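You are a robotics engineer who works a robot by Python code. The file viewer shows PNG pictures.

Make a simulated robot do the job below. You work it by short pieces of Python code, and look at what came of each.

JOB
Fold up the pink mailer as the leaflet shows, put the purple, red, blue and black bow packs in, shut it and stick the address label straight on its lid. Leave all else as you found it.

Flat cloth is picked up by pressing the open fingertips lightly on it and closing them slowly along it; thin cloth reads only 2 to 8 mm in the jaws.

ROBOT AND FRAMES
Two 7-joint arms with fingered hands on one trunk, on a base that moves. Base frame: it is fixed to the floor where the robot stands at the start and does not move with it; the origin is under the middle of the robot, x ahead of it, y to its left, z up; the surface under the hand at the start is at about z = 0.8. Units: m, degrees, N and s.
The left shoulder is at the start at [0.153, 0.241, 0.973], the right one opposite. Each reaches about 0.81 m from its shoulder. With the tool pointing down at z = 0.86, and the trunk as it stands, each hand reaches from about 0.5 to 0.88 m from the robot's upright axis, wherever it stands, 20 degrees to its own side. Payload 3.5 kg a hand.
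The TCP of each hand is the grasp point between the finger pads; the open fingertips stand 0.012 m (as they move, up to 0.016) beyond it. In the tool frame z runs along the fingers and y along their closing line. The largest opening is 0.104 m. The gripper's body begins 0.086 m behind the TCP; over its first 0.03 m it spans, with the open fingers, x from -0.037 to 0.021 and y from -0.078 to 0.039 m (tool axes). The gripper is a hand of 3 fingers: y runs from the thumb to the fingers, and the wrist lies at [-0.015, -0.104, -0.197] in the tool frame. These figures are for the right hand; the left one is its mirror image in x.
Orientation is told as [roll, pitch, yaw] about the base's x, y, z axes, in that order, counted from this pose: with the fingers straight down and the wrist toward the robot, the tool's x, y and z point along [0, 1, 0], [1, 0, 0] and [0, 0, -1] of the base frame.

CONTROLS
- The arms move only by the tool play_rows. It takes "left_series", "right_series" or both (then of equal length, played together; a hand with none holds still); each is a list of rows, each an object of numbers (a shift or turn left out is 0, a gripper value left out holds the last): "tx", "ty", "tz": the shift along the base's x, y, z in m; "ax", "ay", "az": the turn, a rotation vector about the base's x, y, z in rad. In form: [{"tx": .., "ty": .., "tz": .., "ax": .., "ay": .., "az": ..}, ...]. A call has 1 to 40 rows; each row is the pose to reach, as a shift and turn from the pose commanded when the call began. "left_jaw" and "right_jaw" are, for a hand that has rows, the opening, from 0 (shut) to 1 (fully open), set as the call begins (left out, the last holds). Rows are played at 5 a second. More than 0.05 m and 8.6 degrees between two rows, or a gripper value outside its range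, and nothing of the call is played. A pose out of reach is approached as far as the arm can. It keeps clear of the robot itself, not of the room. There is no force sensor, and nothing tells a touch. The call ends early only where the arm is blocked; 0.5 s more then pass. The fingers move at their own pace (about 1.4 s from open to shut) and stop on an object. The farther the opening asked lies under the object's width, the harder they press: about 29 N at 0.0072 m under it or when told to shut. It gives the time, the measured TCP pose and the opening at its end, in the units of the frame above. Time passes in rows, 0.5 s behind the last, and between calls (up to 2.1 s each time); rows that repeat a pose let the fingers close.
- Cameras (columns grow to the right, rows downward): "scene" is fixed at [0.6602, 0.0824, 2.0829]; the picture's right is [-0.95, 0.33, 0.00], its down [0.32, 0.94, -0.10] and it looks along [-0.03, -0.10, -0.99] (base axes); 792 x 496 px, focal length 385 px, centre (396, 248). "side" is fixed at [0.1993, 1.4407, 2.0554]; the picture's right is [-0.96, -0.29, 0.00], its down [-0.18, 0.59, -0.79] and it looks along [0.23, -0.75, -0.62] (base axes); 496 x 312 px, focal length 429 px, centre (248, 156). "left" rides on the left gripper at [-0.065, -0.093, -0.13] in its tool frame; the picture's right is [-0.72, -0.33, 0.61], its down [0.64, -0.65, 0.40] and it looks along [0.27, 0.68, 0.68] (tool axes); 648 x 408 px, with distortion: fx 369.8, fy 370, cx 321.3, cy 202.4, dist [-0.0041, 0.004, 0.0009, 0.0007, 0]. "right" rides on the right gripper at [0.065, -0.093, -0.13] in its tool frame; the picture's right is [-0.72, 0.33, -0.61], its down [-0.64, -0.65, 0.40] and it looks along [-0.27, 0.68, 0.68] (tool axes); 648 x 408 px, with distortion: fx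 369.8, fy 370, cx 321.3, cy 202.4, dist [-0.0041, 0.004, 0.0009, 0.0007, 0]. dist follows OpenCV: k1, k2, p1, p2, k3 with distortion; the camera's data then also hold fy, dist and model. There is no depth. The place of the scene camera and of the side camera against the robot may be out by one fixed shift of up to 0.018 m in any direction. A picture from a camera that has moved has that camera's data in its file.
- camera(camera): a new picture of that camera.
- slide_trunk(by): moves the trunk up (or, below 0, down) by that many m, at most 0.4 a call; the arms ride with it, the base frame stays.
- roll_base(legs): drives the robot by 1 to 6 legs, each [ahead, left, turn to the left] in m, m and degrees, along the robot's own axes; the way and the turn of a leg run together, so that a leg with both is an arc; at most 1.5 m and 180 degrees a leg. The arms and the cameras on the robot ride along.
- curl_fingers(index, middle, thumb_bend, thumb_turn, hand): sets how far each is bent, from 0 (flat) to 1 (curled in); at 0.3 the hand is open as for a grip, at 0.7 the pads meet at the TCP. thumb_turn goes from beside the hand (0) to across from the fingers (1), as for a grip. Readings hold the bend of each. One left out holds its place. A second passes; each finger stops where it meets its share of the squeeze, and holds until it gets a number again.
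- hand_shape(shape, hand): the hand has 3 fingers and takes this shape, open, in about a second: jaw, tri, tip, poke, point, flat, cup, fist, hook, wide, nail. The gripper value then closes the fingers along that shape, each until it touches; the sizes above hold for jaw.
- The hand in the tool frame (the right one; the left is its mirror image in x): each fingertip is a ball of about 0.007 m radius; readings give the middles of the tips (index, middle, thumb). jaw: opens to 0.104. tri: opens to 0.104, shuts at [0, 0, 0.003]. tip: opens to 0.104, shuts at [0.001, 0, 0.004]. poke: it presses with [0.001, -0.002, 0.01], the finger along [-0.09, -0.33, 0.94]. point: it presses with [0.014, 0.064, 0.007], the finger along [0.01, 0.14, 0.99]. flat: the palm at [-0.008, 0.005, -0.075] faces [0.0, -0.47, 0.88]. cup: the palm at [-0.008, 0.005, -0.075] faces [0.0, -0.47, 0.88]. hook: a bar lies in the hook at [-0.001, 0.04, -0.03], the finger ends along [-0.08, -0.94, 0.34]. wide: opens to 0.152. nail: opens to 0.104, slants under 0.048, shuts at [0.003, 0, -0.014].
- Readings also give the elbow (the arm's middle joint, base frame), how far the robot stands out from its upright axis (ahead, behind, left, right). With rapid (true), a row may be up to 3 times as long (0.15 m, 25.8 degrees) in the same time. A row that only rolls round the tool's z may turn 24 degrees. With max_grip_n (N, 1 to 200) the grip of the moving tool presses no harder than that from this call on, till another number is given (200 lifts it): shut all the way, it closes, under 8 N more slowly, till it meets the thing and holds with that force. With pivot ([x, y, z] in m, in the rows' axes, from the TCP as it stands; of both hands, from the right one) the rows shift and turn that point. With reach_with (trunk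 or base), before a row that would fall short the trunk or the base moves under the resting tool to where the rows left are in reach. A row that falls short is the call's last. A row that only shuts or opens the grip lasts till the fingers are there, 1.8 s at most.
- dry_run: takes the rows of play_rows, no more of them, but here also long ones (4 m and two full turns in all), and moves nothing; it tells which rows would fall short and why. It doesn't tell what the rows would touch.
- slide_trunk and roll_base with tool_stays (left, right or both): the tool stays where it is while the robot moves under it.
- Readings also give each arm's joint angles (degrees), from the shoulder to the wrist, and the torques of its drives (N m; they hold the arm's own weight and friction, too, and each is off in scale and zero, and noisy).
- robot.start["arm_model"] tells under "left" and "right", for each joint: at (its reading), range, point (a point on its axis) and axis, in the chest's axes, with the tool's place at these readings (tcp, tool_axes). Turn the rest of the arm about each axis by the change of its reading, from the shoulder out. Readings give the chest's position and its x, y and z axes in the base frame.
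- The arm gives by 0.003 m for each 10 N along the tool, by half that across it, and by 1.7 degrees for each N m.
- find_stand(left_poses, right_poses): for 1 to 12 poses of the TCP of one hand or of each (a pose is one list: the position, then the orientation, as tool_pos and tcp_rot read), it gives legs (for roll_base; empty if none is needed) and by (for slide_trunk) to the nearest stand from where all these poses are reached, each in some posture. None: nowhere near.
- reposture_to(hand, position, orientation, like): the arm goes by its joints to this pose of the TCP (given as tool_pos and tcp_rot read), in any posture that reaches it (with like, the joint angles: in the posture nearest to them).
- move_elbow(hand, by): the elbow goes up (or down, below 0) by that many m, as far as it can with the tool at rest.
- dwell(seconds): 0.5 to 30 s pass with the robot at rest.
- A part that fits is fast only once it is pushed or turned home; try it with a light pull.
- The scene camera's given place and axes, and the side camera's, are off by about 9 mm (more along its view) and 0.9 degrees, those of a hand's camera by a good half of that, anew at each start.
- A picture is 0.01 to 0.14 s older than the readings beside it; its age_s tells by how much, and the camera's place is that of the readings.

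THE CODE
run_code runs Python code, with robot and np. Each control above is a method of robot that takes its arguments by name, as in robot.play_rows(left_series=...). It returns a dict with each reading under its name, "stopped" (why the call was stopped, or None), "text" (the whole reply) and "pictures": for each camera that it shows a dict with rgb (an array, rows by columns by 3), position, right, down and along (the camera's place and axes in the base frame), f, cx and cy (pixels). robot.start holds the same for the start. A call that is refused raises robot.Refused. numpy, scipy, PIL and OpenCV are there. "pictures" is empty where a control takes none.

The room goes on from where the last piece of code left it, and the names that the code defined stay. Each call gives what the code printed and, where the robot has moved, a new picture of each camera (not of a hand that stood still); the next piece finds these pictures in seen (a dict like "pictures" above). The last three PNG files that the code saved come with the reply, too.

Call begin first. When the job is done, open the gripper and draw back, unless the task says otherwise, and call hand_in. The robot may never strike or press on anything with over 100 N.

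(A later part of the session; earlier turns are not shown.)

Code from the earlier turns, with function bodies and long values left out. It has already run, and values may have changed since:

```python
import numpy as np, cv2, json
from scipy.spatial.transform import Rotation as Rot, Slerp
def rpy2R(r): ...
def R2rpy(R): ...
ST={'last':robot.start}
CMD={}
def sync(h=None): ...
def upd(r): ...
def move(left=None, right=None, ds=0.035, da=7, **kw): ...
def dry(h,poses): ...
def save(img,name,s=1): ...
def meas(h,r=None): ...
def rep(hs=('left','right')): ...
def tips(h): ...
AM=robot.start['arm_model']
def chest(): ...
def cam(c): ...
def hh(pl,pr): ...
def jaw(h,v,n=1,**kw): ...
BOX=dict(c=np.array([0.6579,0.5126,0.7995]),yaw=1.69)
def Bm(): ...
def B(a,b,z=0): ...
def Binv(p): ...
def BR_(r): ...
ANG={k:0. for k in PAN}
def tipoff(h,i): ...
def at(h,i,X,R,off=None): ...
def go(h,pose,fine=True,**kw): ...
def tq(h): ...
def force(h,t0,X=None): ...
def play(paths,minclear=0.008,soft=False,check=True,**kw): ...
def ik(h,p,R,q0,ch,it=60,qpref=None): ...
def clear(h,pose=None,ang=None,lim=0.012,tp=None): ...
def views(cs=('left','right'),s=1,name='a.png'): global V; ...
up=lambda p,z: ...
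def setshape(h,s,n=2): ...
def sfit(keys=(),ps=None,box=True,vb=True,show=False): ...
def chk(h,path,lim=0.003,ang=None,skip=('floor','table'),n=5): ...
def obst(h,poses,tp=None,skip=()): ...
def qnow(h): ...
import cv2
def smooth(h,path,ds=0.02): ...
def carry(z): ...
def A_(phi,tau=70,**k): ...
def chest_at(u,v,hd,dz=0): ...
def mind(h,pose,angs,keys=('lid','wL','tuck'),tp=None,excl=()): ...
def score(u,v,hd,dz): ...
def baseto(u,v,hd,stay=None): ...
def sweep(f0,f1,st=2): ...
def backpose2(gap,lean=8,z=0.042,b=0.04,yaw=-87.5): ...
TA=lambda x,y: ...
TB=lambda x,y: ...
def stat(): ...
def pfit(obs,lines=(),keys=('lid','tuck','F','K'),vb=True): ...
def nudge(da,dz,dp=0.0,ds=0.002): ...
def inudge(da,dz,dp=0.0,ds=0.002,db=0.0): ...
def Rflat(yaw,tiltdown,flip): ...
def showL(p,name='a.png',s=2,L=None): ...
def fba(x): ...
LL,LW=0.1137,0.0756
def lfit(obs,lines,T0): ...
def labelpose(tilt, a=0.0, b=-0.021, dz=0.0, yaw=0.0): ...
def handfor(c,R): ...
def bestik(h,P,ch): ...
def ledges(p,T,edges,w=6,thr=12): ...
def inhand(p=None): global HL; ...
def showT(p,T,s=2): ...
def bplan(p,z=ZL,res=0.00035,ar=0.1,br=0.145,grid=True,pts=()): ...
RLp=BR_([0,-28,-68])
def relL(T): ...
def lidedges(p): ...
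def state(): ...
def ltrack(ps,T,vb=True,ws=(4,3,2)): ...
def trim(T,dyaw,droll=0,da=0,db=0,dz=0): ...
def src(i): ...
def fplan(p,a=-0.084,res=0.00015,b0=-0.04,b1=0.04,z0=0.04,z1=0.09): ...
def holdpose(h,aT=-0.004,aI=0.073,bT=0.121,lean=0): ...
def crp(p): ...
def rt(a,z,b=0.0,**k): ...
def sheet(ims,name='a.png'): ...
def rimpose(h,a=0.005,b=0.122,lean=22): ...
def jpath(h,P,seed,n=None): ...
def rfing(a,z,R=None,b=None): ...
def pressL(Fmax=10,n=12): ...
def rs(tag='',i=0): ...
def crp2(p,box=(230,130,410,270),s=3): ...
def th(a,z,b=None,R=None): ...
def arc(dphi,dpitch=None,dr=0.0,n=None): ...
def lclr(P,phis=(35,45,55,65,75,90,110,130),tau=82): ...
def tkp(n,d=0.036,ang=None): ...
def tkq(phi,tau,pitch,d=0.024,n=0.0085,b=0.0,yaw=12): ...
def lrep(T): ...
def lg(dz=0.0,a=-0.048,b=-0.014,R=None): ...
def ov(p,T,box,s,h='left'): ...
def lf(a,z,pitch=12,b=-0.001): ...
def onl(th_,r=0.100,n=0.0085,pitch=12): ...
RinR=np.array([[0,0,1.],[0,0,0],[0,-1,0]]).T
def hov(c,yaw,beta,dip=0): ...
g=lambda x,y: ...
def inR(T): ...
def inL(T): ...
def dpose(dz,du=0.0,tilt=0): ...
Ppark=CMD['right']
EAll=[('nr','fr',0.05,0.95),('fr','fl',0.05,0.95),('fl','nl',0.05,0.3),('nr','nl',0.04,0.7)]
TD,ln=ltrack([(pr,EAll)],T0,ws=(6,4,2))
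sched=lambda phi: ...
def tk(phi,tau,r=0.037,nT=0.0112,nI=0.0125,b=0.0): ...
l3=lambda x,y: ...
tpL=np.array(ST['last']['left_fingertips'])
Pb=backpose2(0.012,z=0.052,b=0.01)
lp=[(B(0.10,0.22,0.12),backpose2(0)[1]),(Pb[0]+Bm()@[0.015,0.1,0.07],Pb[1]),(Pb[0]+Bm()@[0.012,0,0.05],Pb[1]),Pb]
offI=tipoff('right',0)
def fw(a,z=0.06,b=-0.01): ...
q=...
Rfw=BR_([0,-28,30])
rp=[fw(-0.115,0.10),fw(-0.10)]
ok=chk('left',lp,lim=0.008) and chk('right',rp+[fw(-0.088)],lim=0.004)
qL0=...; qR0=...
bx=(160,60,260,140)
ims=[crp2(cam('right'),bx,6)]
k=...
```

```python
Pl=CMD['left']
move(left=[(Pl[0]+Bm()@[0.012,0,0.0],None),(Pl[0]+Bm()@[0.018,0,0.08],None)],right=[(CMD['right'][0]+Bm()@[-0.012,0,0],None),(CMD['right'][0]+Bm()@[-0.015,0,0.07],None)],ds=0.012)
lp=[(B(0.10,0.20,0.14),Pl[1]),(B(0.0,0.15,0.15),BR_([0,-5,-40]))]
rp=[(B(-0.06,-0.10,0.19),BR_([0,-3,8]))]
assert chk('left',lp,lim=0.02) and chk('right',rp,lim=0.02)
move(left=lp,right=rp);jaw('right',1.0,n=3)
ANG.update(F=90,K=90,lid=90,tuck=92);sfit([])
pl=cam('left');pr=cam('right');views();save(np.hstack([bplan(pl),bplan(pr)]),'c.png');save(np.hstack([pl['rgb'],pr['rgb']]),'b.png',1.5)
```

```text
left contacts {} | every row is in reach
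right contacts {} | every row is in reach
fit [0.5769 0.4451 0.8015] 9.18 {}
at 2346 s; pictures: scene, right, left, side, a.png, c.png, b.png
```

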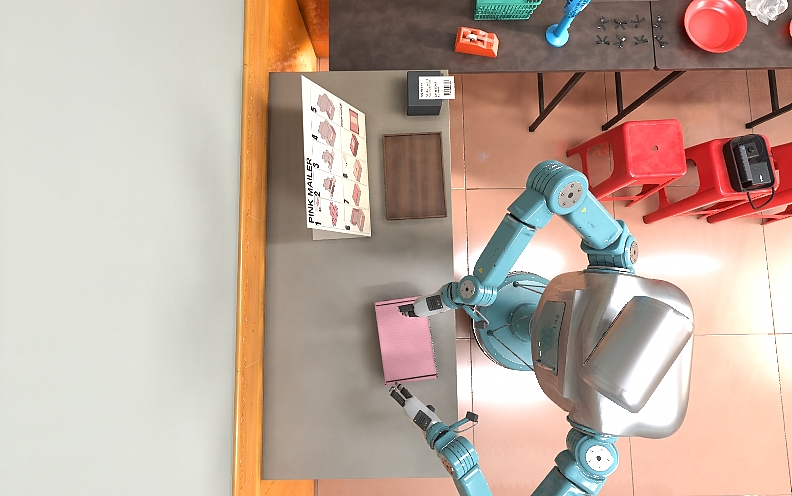

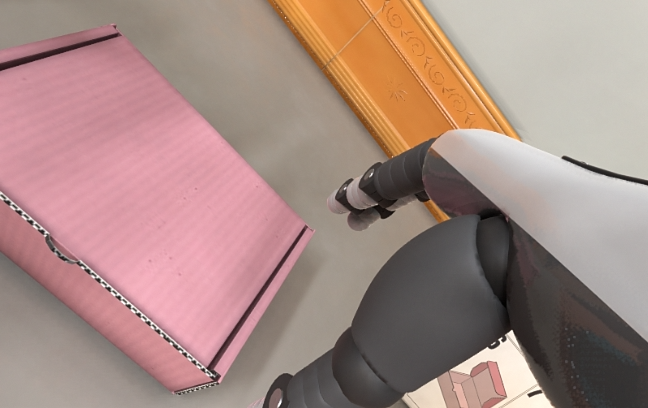

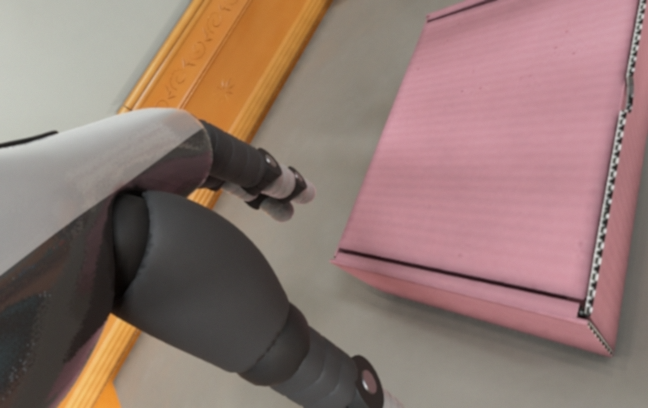

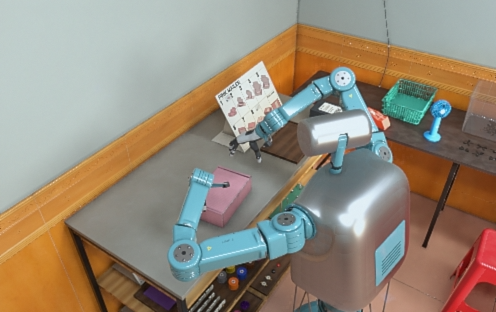

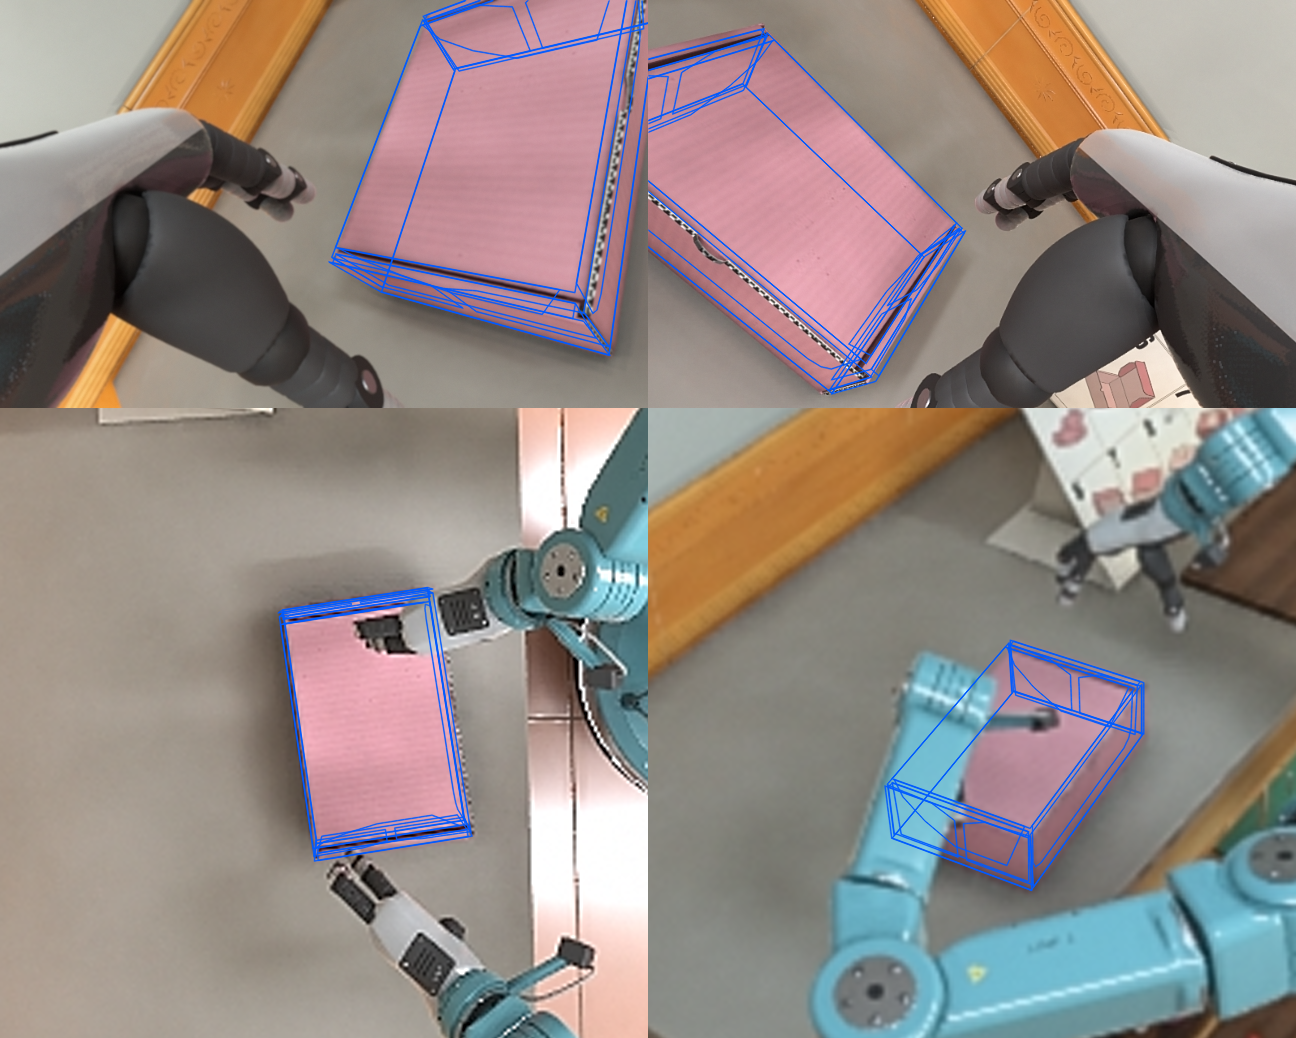

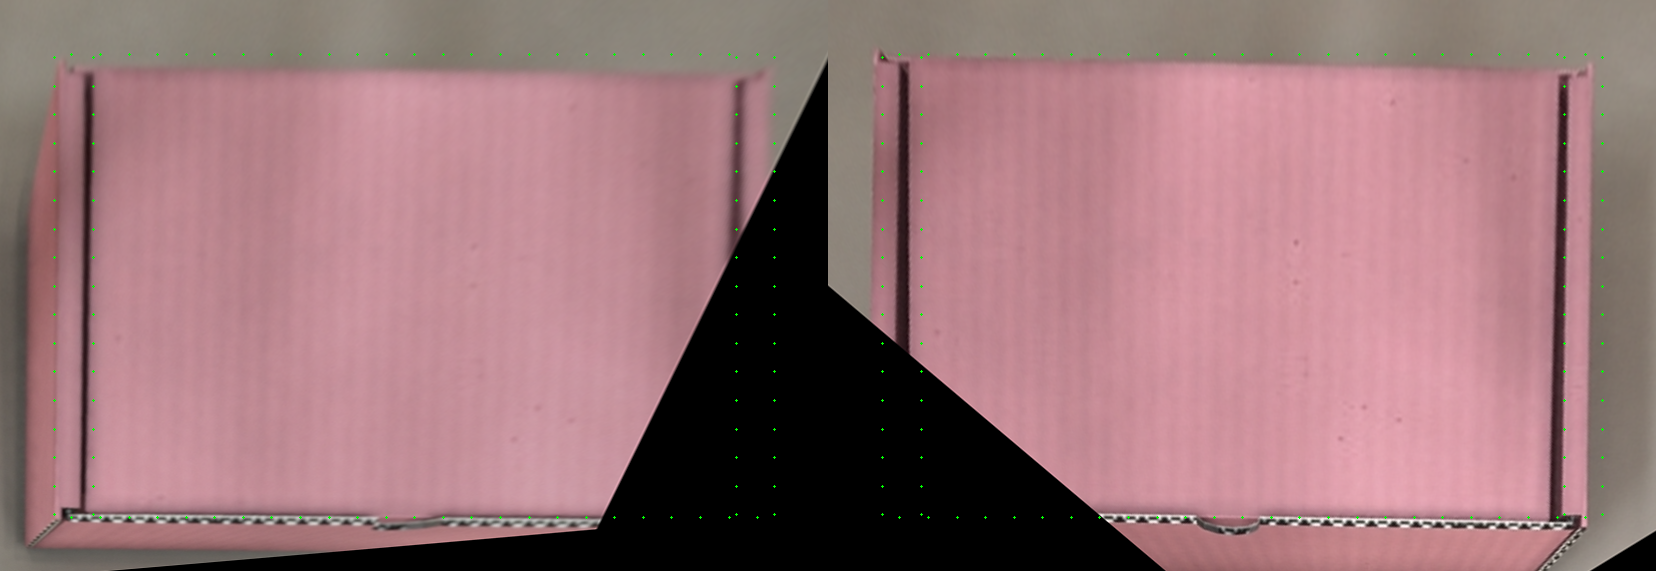

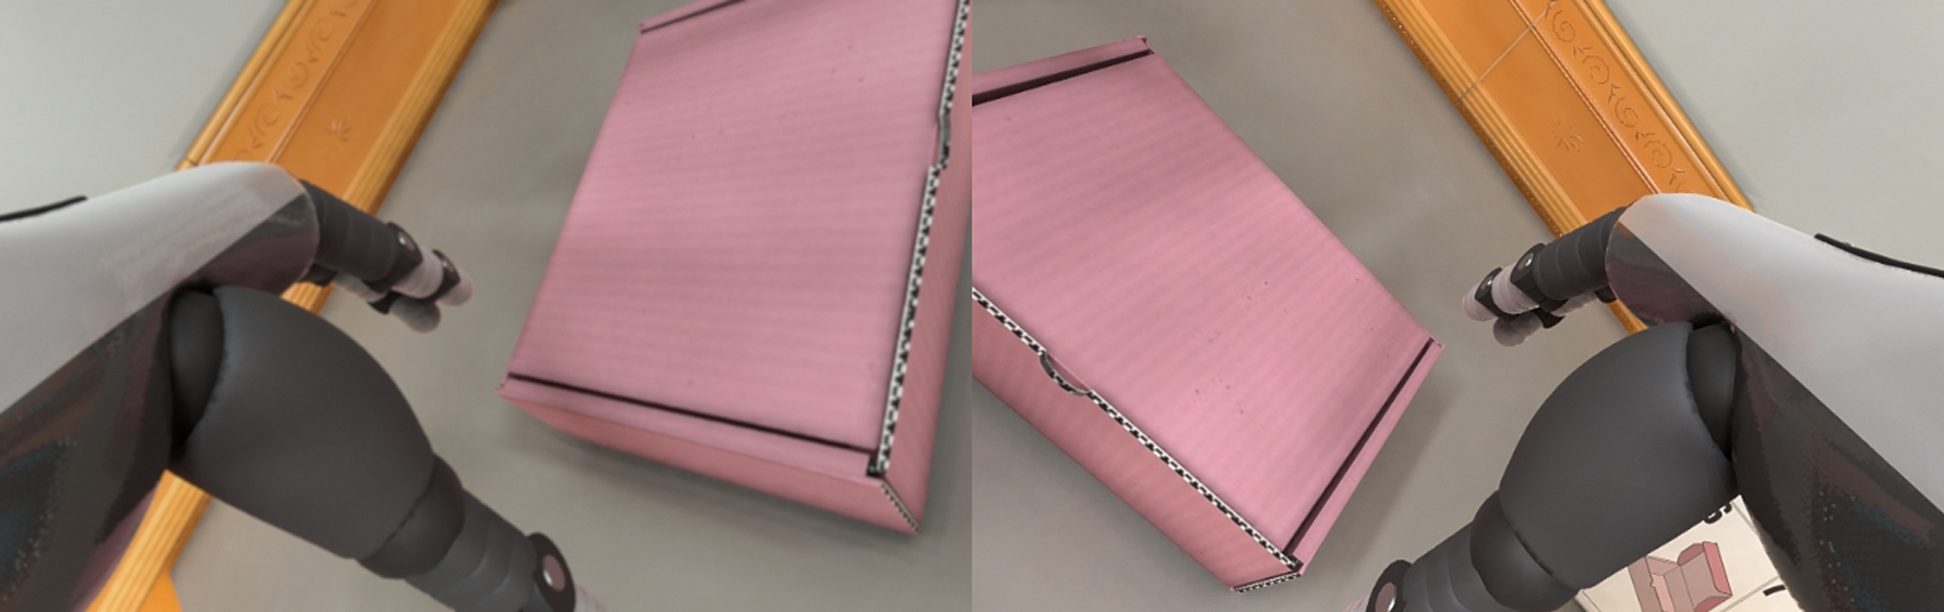

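```python
BOX['c']=BOX['c']+Bm()@[-0.0025,0.002,0];BOX['yaw']=8.45
print(RLp if 'RLp' in globals() else None, R2rpy(RLp));
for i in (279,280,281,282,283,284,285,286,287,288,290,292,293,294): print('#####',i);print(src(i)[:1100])
offF0=np.array([-0.0025,0.006,0.0035])
def fpose(a,z,tilt,b=-0.021): 
    R=Rflat(BOX['yaw'],tilt,1);return (B(a,b,z)-R@offF0,R)
Rps=[fpose(-0.047,0.095,23),fpose(-0.052,0.084,55),fpose(-0.056,0.084,75)]
rg=np.array(AM['right']['range'])
for st_ in [(0.0,0.55,-10.6,0),(0.04,0.58,-12,0),(0.06,0.62,-15,0),(0.06,0.55,-8,0),(0.06,0.68,-20,0)]:
    ch=chest_at(*st_);q=np.array([100,58,-110,112,25,-30,-105.]);out=[]
    for P in Rps:
        for Pi in [P]*2: q,e=ik('right',*Pi,q,ch,it=25)
        out.append((q.round(0).astype(int).tolist(),round(float(e),1)))
    print(st_,out)
```

```text
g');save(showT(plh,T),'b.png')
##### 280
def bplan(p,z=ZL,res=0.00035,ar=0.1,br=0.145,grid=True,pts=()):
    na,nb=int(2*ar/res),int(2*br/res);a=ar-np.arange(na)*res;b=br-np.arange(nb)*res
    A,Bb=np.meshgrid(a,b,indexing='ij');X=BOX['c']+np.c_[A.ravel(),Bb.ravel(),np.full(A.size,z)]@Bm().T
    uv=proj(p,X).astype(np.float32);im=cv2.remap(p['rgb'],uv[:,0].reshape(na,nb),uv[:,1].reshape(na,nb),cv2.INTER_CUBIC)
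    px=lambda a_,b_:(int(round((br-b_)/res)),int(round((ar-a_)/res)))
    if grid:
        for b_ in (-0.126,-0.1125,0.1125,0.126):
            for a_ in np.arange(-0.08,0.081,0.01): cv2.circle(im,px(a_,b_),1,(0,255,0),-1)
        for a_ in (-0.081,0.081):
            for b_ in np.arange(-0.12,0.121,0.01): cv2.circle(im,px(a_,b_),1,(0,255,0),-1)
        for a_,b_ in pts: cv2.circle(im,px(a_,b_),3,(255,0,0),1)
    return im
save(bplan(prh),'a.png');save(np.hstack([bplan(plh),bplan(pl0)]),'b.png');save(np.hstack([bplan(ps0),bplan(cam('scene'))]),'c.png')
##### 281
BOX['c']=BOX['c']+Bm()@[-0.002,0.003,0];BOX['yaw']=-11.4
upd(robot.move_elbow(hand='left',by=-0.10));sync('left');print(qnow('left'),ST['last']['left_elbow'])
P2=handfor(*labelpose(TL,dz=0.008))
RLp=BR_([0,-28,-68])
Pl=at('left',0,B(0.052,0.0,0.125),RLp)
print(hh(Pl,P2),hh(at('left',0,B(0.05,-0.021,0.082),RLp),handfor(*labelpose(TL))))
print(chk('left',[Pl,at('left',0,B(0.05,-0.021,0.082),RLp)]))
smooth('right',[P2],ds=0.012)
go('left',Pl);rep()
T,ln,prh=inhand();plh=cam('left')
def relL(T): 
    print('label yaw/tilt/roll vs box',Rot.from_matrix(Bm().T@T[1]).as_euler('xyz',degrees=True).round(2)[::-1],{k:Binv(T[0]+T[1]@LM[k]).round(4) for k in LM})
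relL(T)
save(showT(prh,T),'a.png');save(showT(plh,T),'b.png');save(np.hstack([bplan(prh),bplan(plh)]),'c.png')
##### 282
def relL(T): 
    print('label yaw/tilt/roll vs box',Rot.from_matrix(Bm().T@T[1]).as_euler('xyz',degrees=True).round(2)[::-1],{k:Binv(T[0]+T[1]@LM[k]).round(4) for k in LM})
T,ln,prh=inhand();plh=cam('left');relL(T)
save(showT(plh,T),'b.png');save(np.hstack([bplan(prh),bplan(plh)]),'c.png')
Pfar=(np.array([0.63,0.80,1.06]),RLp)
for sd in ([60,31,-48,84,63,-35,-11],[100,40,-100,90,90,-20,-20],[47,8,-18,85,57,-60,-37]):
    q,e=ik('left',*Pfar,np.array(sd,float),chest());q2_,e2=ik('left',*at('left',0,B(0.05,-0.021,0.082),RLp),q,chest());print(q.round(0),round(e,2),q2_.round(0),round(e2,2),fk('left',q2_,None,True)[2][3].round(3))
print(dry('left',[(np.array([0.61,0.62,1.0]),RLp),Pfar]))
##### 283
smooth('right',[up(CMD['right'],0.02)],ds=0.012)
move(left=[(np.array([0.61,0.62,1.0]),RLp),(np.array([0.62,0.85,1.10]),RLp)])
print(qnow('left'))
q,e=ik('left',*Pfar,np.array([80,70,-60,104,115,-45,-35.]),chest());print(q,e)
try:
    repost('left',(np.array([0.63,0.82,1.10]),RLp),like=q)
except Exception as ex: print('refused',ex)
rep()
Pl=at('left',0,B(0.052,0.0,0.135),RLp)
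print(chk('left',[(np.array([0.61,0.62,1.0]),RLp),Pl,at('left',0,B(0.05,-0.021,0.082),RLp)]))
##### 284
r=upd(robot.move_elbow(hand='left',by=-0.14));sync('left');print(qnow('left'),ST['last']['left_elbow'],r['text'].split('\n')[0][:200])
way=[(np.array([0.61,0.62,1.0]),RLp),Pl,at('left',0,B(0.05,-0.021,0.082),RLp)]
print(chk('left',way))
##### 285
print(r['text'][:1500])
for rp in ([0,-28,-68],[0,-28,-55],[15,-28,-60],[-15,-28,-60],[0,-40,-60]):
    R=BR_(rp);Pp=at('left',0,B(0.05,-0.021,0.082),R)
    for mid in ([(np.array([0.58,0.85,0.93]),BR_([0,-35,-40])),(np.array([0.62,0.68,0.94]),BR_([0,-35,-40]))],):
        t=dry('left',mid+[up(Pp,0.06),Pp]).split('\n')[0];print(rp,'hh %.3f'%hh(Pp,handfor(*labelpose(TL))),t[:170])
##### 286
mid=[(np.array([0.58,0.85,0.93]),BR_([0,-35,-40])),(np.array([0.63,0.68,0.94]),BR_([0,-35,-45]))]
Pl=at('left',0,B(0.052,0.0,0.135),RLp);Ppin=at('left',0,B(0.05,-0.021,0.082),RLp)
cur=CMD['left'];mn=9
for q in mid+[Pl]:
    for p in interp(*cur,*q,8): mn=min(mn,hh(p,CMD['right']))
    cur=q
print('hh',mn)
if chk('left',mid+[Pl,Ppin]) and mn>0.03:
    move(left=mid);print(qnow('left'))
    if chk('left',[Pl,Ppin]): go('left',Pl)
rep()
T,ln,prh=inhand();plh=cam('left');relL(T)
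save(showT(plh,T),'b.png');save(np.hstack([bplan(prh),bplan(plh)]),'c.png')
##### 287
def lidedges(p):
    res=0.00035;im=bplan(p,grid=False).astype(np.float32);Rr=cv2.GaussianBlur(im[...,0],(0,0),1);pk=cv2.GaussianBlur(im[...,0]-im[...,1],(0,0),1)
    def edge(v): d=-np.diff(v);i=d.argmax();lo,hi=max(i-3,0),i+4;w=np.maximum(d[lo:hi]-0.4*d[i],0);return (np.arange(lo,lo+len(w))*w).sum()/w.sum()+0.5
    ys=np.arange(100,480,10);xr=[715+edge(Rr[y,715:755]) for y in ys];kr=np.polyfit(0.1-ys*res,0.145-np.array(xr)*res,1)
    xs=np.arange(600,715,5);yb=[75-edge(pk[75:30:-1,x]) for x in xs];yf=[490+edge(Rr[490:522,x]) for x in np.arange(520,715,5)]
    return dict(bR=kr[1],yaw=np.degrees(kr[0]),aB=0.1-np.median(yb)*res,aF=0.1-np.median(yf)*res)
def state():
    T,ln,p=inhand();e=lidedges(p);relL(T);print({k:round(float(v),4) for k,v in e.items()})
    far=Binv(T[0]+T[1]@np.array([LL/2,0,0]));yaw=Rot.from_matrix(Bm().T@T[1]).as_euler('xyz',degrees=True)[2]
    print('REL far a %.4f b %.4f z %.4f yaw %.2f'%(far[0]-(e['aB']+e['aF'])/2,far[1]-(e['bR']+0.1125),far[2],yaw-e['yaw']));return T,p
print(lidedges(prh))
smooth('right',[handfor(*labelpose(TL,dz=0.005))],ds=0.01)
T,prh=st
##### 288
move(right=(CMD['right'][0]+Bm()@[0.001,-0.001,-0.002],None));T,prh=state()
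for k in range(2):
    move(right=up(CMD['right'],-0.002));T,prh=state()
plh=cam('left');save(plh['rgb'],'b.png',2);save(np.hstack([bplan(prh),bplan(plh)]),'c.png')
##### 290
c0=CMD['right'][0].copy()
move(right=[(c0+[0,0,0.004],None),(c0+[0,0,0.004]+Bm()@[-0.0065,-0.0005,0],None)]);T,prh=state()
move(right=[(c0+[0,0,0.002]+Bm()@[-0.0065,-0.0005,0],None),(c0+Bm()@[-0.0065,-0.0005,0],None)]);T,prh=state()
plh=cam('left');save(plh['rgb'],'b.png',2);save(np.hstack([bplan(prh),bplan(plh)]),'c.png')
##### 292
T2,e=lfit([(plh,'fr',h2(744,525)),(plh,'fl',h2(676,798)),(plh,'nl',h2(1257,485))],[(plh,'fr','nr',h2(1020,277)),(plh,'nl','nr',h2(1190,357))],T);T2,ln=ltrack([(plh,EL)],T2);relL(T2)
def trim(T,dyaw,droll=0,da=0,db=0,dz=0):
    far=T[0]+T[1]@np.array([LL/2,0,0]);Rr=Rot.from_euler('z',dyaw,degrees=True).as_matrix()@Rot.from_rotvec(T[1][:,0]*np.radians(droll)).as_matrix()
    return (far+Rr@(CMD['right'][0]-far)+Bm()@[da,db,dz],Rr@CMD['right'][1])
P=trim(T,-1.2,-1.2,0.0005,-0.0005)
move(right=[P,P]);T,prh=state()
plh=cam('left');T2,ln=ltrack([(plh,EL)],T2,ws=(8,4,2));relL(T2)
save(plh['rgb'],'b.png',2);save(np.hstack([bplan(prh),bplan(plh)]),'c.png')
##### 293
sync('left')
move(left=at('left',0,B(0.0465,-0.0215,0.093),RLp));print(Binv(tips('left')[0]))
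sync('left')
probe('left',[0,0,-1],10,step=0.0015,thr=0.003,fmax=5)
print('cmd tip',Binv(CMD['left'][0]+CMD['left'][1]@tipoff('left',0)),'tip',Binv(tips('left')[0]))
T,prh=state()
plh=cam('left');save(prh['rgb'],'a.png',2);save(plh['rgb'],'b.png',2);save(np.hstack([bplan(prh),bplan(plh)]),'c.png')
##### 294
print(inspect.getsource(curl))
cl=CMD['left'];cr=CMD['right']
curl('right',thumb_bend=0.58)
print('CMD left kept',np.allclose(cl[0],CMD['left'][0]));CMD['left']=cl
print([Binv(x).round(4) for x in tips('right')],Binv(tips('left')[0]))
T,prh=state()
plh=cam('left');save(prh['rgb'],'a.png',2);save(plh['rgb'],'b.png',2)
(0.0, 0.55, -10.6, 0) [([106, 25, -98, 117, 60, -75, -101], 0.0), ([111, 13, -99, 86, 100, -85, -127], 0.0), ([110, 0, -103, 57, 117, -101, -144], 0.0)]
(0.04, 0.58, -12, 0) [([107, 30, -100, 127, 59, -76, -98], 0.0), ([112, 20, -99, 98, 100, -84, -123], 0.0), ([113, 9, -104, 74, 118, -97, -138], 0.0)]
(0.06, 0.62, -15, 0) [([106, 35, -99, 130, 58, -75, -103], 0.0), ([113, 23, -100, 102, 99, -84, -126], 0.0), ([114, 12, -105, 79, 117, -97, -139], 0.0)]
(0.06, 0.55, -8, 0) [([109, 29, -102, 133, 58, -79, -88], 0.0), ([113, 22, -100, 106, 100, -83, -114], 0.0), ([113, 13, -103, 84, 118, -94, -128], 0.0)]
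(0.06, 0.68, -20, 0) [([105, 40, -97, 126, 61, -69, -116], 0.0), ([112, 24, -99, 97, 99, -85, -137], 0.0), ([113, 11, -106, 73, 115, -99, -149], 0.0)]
at 2346 s; pictures: none, as the robot has not moved
```

```python
lp=[(np.array([0.56,0.66,1.02]),rpy2R([0,-15,-40])),(np.array([0.53,0.63,1.14]),rpy2R([0,-25,-45]))]
rp=[(np.array([0.48,0.22,1.07]),rpy2R([0,-20,10]))]
assert chk('left',lp,lim=0.02) and chk('right',rp,lim=0.02)
move(left=lp,right=rp);jaw('right',0.25,n=4,max_grip_n=12);jaw('left',0.0,n=5,max_grip_n=14)
baseto(-0.08,0.45,-15)
Pf=(np.array([0.44,0.10,1.14]),Rflat(5,8,1))
pth,qg=jpath('right',Pf,[135,53,-100,114,86,-62,-135.]);print(qnow('right').round(0),qg.round(0),len(pth))
n2=len(pth)//2;t=dry('right',pth[:n2]).split('\n')[0];print(t,min(hh(CMD['left'],P) for P in pth),obst('right',pth))
if t.startswith('every'):
    play({'right':pth[:n2]});play({'right':pth[n2:]})
rep()
```

```text
left contacts {} | every row is in reach
right contacts {} | every row is in reach
base [-0.0759  0.444 ] -15.2 []
[ 149.   55. -115.  133.   64.  -55.   73.] [ 128.   56.  -87.  116.   83.  -72. -136.] 38
every row is in reach 0.3568575025026087 {'tray': 0.241, 'leaf': 0.228, 'block': 0.412}
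left pos [0.466  0.5727 1.1395] rpy [  0.  -25.  -51.2] gap 0.0002 err [ 0.0001 -0.0002 -0.0003] aerr [-0.1  0.1 -0.1] 
   q [103.0, 78.5, -54.3, 120.2, 98.9, -59.7, 11.0] elb [0.2324 0.9165 1.1227] bend [0.7, 0.72, 0.7, 1.0]
right pos [0.4393 0.0986 1.1383] rpy [  -0.9   82.1 -175.7] gap 0.0249 err [-0.0007 -0.0014 -0.0017] aerr [ 0.1 -0.1  0.2] 
   q [148.1, 54.6, -112.8, 116.0, 89.4, -58.3, -135.2] elb [ 0.0347 -0.0686  1.237 ] bend [0.6, 0.6, 0.61, 1.0]
at 2370 s; pictures: scene, right, left, side
```

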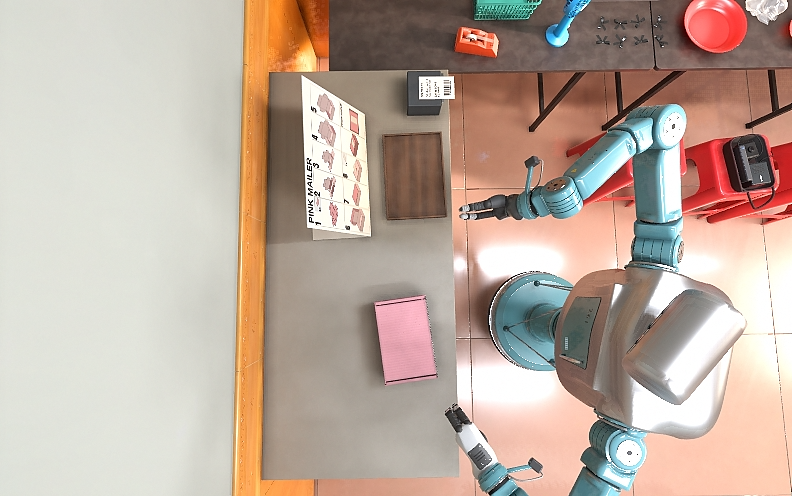

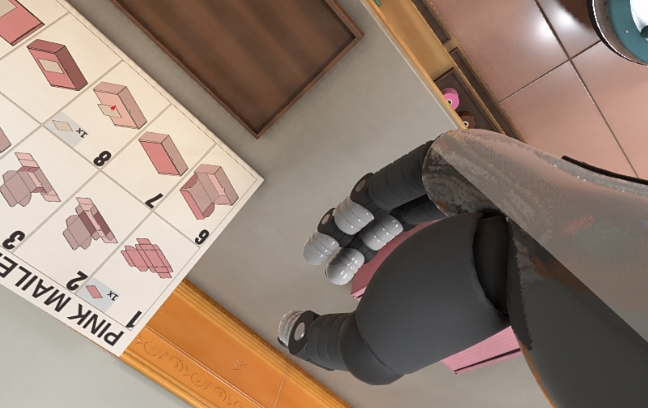

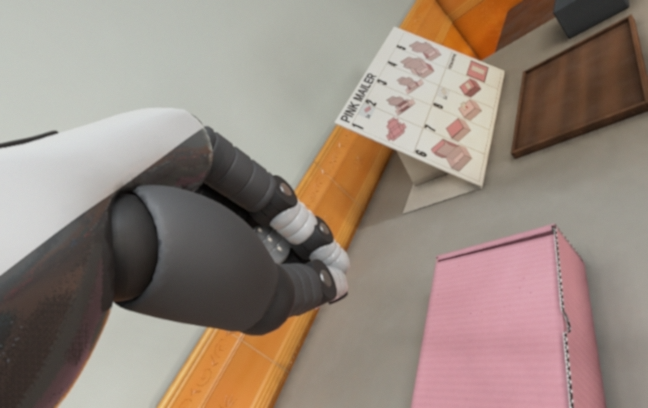

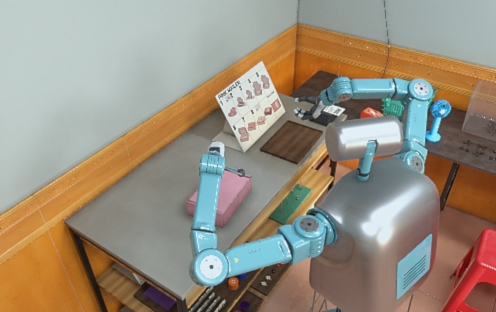

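```python
baseto(-0.08,0.27,-15)
move(right=(CMD['right'][0]+[0.08,0,-0.12],None))
p=cam('right');im=np.ascontiguousarray(np.rot90(p['rgb'][:, :330],2));save(im,'b.png',3.2)
```

```text
base [-0.0801  0.2698] -14.8 []
at 2374 s; pictures: scene, right, left, side, b.png
```

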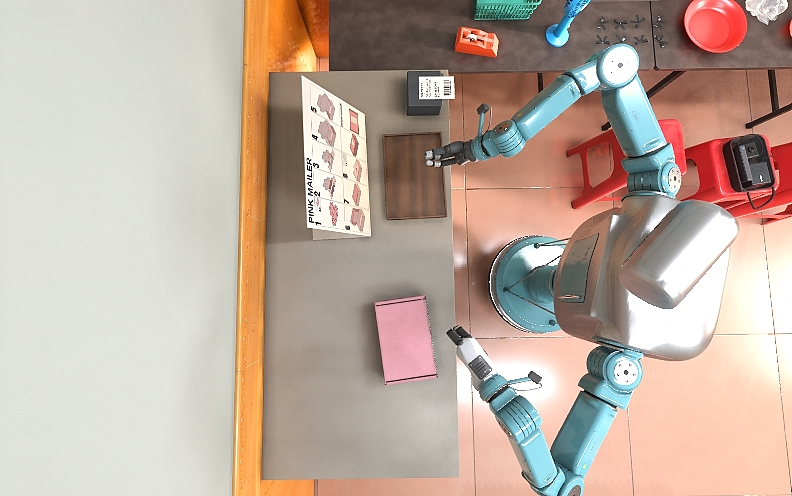

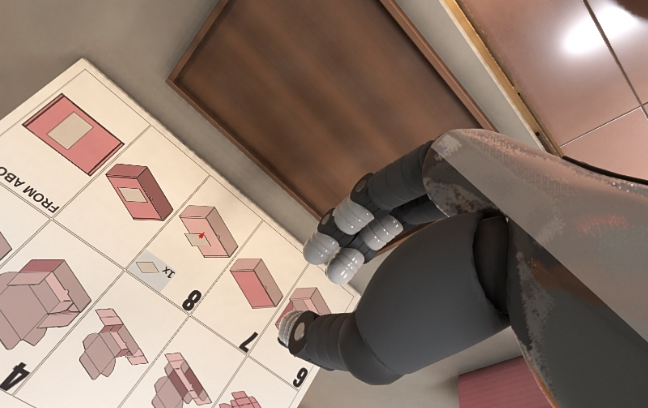

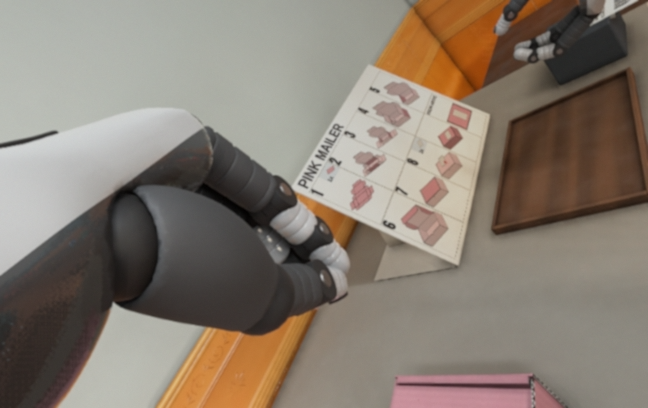

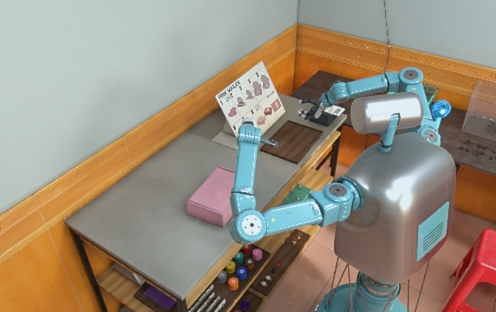

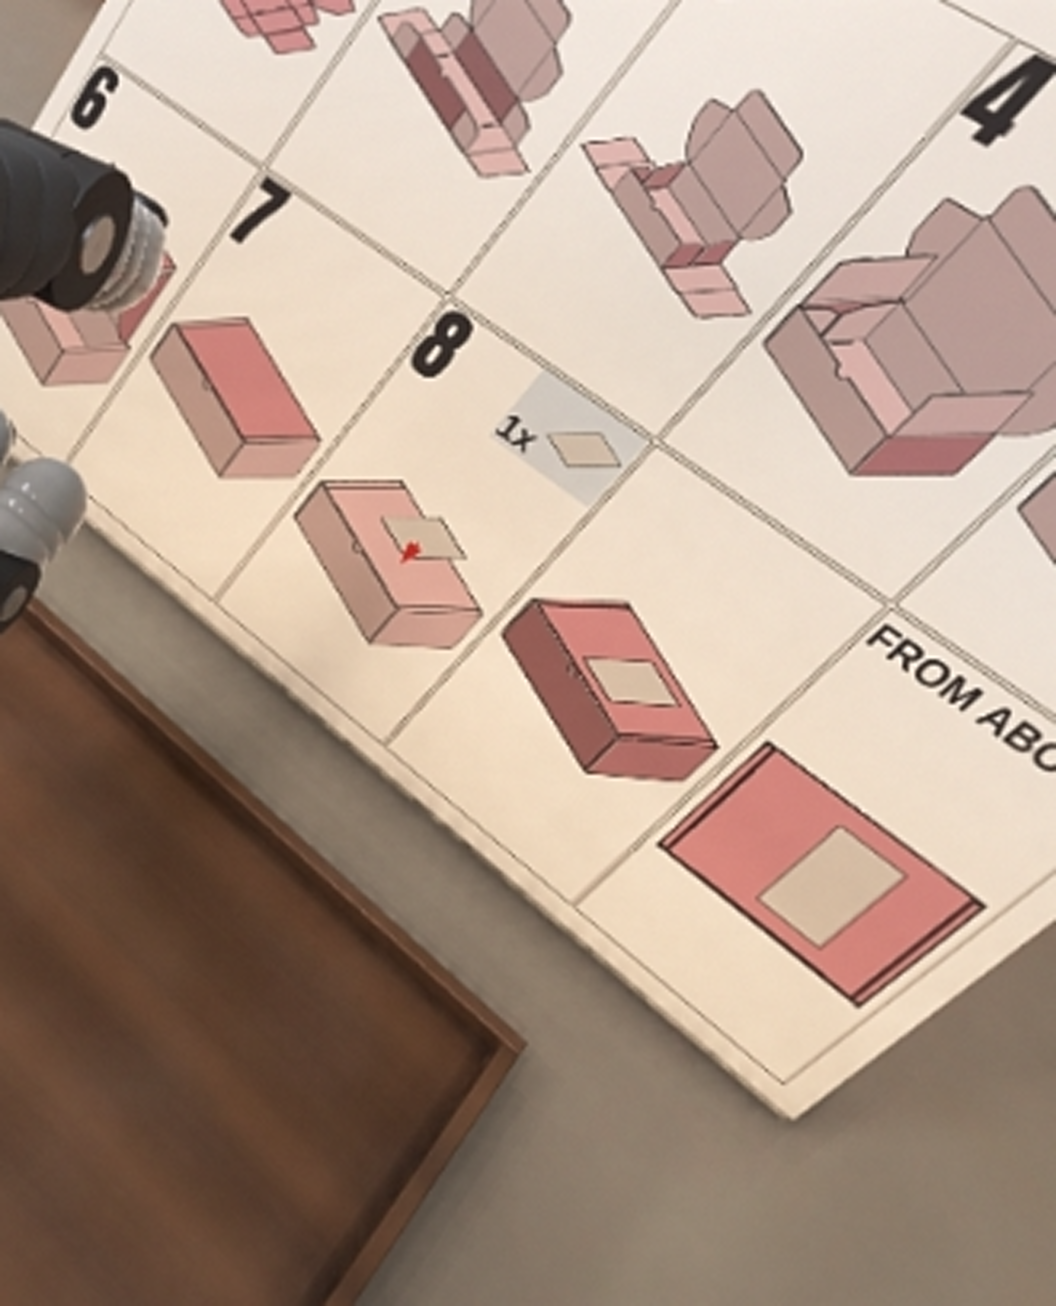

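```python
Hm=cv2.getPerspectiveTransform(np.float32([(766,742),(986,907),(859,1005),(659,845)]),np.float32([(0.081,0.126),(0.081,-0.126),(-0.081,-0.126),(-0.081,0.126)]))
print(cv2.perspectiveTransform(np.float32([[(839,825),(907,877),(821,947),(760,898)]]),Hm).round(4))
move(right=(CMD['right'][0]+[-0.10,0,0.10],None))
baseto(-0.084,0.068,-20)
RinH=RinR@Rot.from_euler('y',-7.5,degrees=True).as_matrix()
HL=(np.array([0,0.0005,0.0035])+RinH@np.array([LL/2-0.0095,0,0]),RinH)
TDl=(np.r_[TD[0][:2],0.8775],Rot.from_euler('z',0.5,degrees=True).as_matrix())
Pg=handfor(*TDl);print(Pg[0],Ppark[0])
rp=[(Pg[0]+[-0.045,0,0.10],Pg[1]),(Pg[0]+[-0.04,0,0],Pg[1])]
print(dry('right',rp+[Pg]).split('\n')[0])
smooth('right',rp,ds=0.03);go('right',rp[-1])
pr=cam('right');TD2,ln=ltrack([(pr,EAll)],TDl,ws=(6,4,2));print(TD2[0].round(4),Rot.from_matrix(TD2[1]).as_euler('xyz',degrees=True).round(1))
save(ov(pr,TD2,(100,150,450,408),3,'right'),'c.png')
```

```text
[[[ 0.0579  0.019 ]
  [ 0.0575 -0.0597]
  [-0.0569 -0.0593]
  [-0.0564  0.0164]]]
base [-0.09  0.07] -20.3 []
[ 0.423  -0.3557  0.8785] [ 0.4306 -0.3545  0.879 ]
every row is in reach
label n 54 rms 0.07
[ 0.4732 -0.3559  0.8786] [ 0.  -0.2  0.2]
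at 2381 s; pictures: scene, right, left, side, c.png
```

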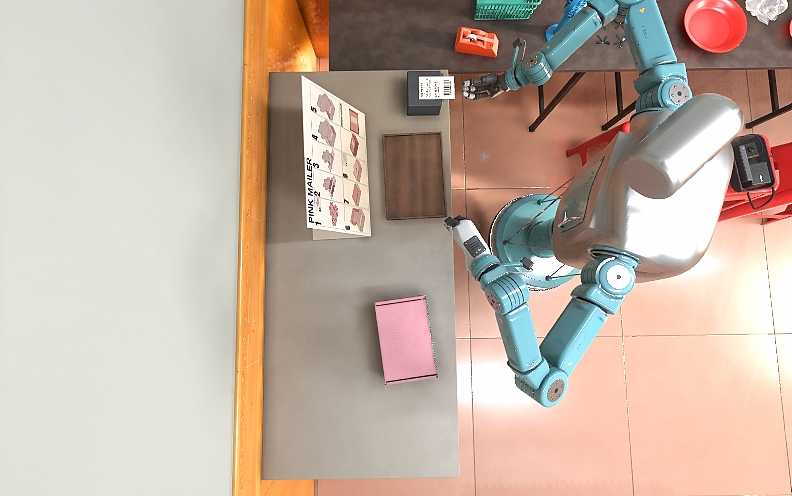

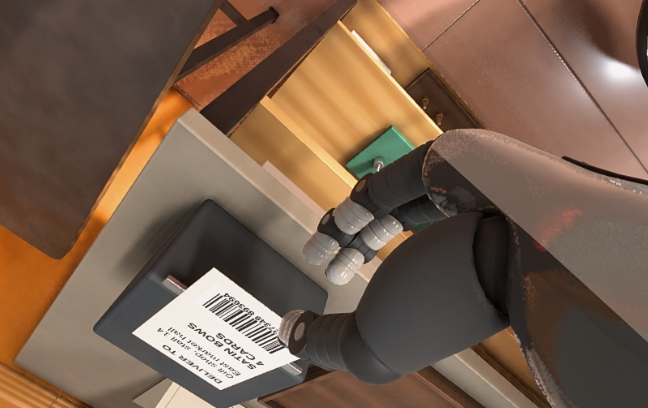

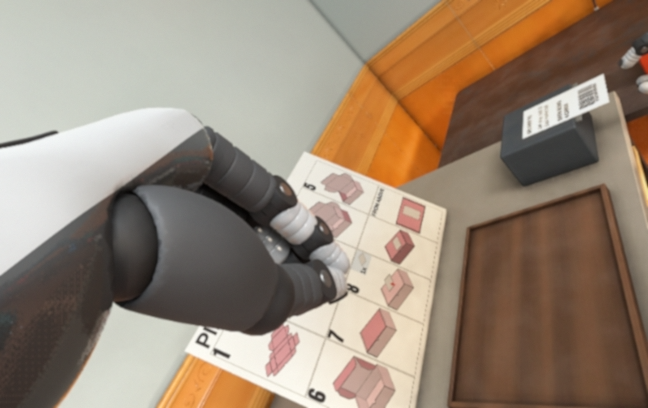

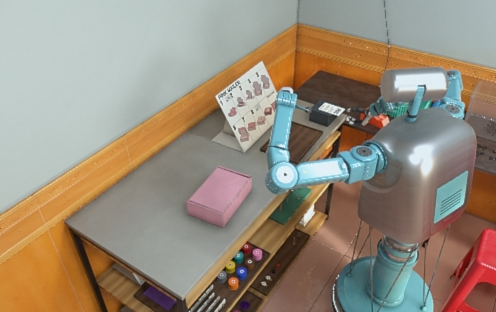

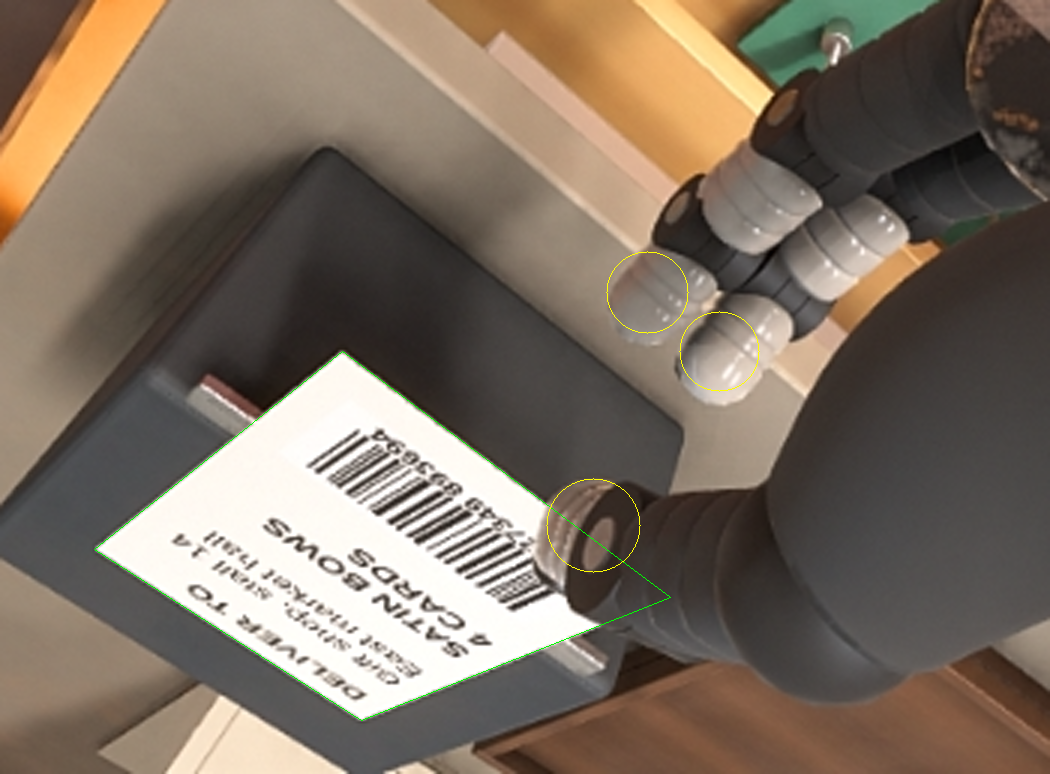

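```python
HL=(np.array([-0.0015,0.0005,0.0035])+RinH@np.array([LL/2-0.009,0,0]),RinH)
TDl=(np.r_[TD2[0][:2],0.878],Rot.from_euler('z',0.3,degrees=True).as_matrix())
Pg=handfor(*TDl)
smooth('right',[Pg],ds=0.01);go('right',Pg);print(((tips('right')-TDl[0])@TDl[1]).round(4))
jaw('right',0.14,n=2);jaw('right',0.06,n=3);jaw('right',0.0,n=5,max_grip_n=12);print(((tips('right')-TDl[0])@TDl[1]).round(4))
smooth('right',[up(Pg,0.012)],ds=0.004);smooth('right',[(Pg[0]+[-0.005,0,0.05],Pg[1])],ds=0.01)
pr=cam('right');ph,Rh=meas('right');save(ov(pr,(ph+Rh@HL[0],Rh@HL[1]),(100,150,450,408),3,'right'),'c.png')
```

```text
[[-0.0515 -0.0065 -0.0188]
 [-0.0509  0.0111 -0.0195]
 [-0.0466  0.0004  0.0215]]
[[-0.0478 -0.0048 -0.0043]
 [-0.0479  0.0105 -0.0039]
 [-0.0484 -0.0003  0.0065]]
at 2390 s; pictures: scene, right, side, c.png
```

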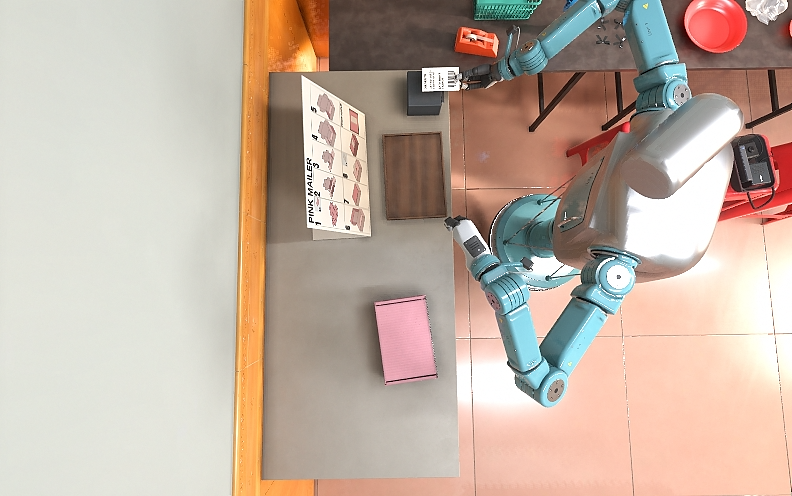

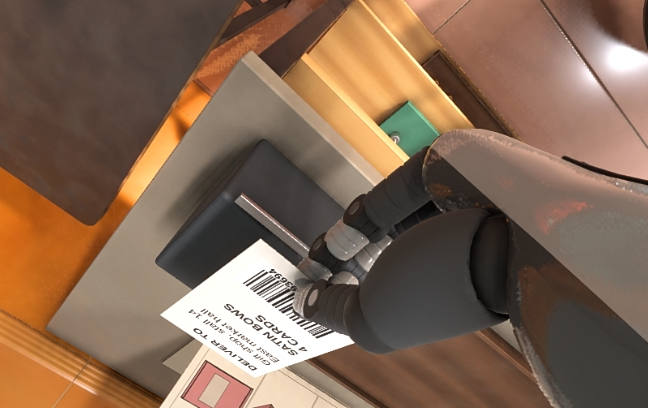

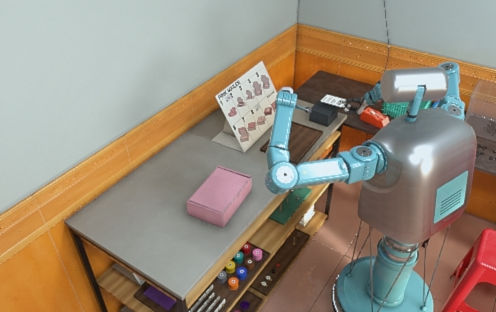

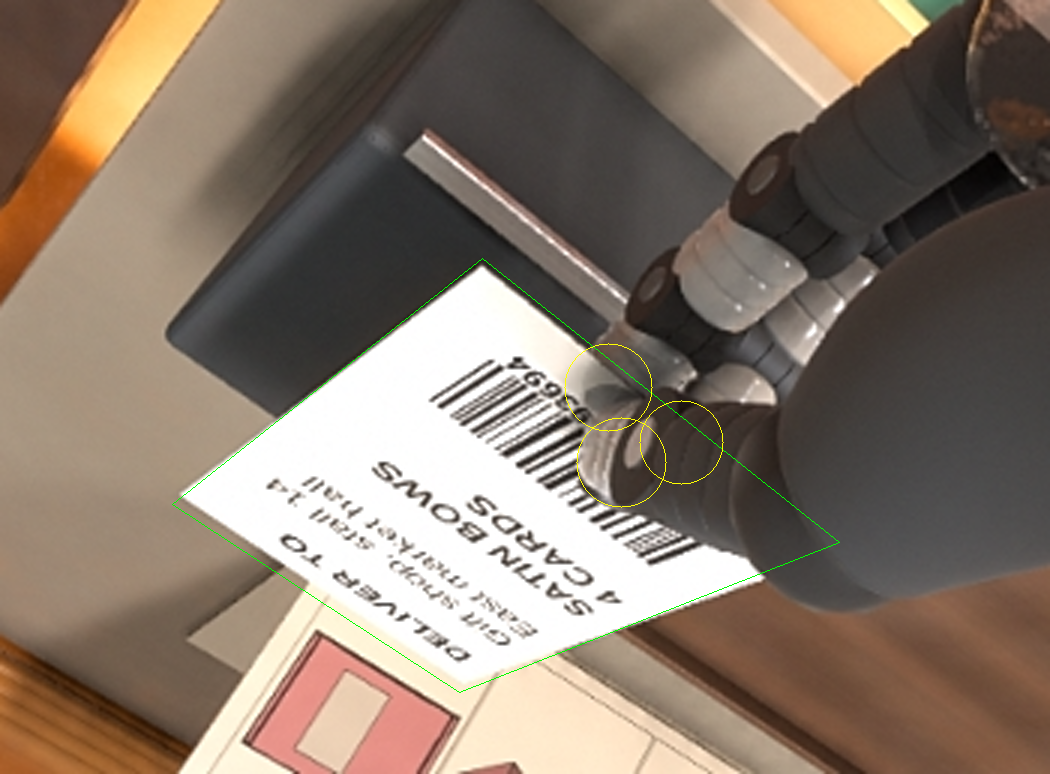

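```python
T,ln,p=inhand(pr);upd(robot.dwell(seconds=3));T,ln,p=inhand()
smooth('right',[(np.array([0.44,-0.33,1.02]),Pg[1])],ds=0.025)
T,ln,p=inhand()
x,y,h0=ST['last']['robot x, y, heading']
baseto(-0.04,0.58,-12)
T,ln,p=inhand();rep()
```

```text
label n 53 rms 0.12
t 2390.0 in hand [0.0509 0.0016 0.0055] [ 0.24 -5.67 -0.21] thumb [-0.0479 -0.0006  0.0054]
label n 56 rms 0.11
t 2393.0 in hand [0.0509 0.0019 0.0054] [-2.47 -5.44  0.52] thumb [-0.0469 -0.0005  0.0051]
label n 28 rms 0.13
t 2394.8 in hand [0.0504 0.0022 0.0045] [ 0.16 -5.23  0.39] thumb [-0.0477 -0.0022  0.0069]
base [-0.0407  0.5674] -12.3 []
label n 11 rms 0.41
t 2398.5 in hand [0.0503 0.0011 0.003 ] [-1.58 -5.05  1.51] thumb [-0.0475 -0.0004  0.0083]
left pos [0.4997 0.7167 1.1395] rpy [  0.  -24.9 -48.6] gap 0.0002 err [0. 0. 0.] aerr [0. 0. 0.] 
   q [99.8, 78.4, -52.3, 120.4, 98.2, -59.3, 10.9] elb [0.2472 1.0502 1.1266] bend [0.7, 0.72, 0.7, 1.0]
right pos [0.5371 0.2486 1.0201] rpy [  -1.4   82.5 -172.9] gap 0.0 err [0. 0. 0.] aerr [0. 0. 0.] 
   q [131.2, 50.5, -118.9, 114.4, 67.2, -44.8, -124.0] elb [0.1429 0.0644 1.2009] bend [0.7, 0.71, 0.7, 1.0]
at 2399 s; pictures: scene, right, left, side
```

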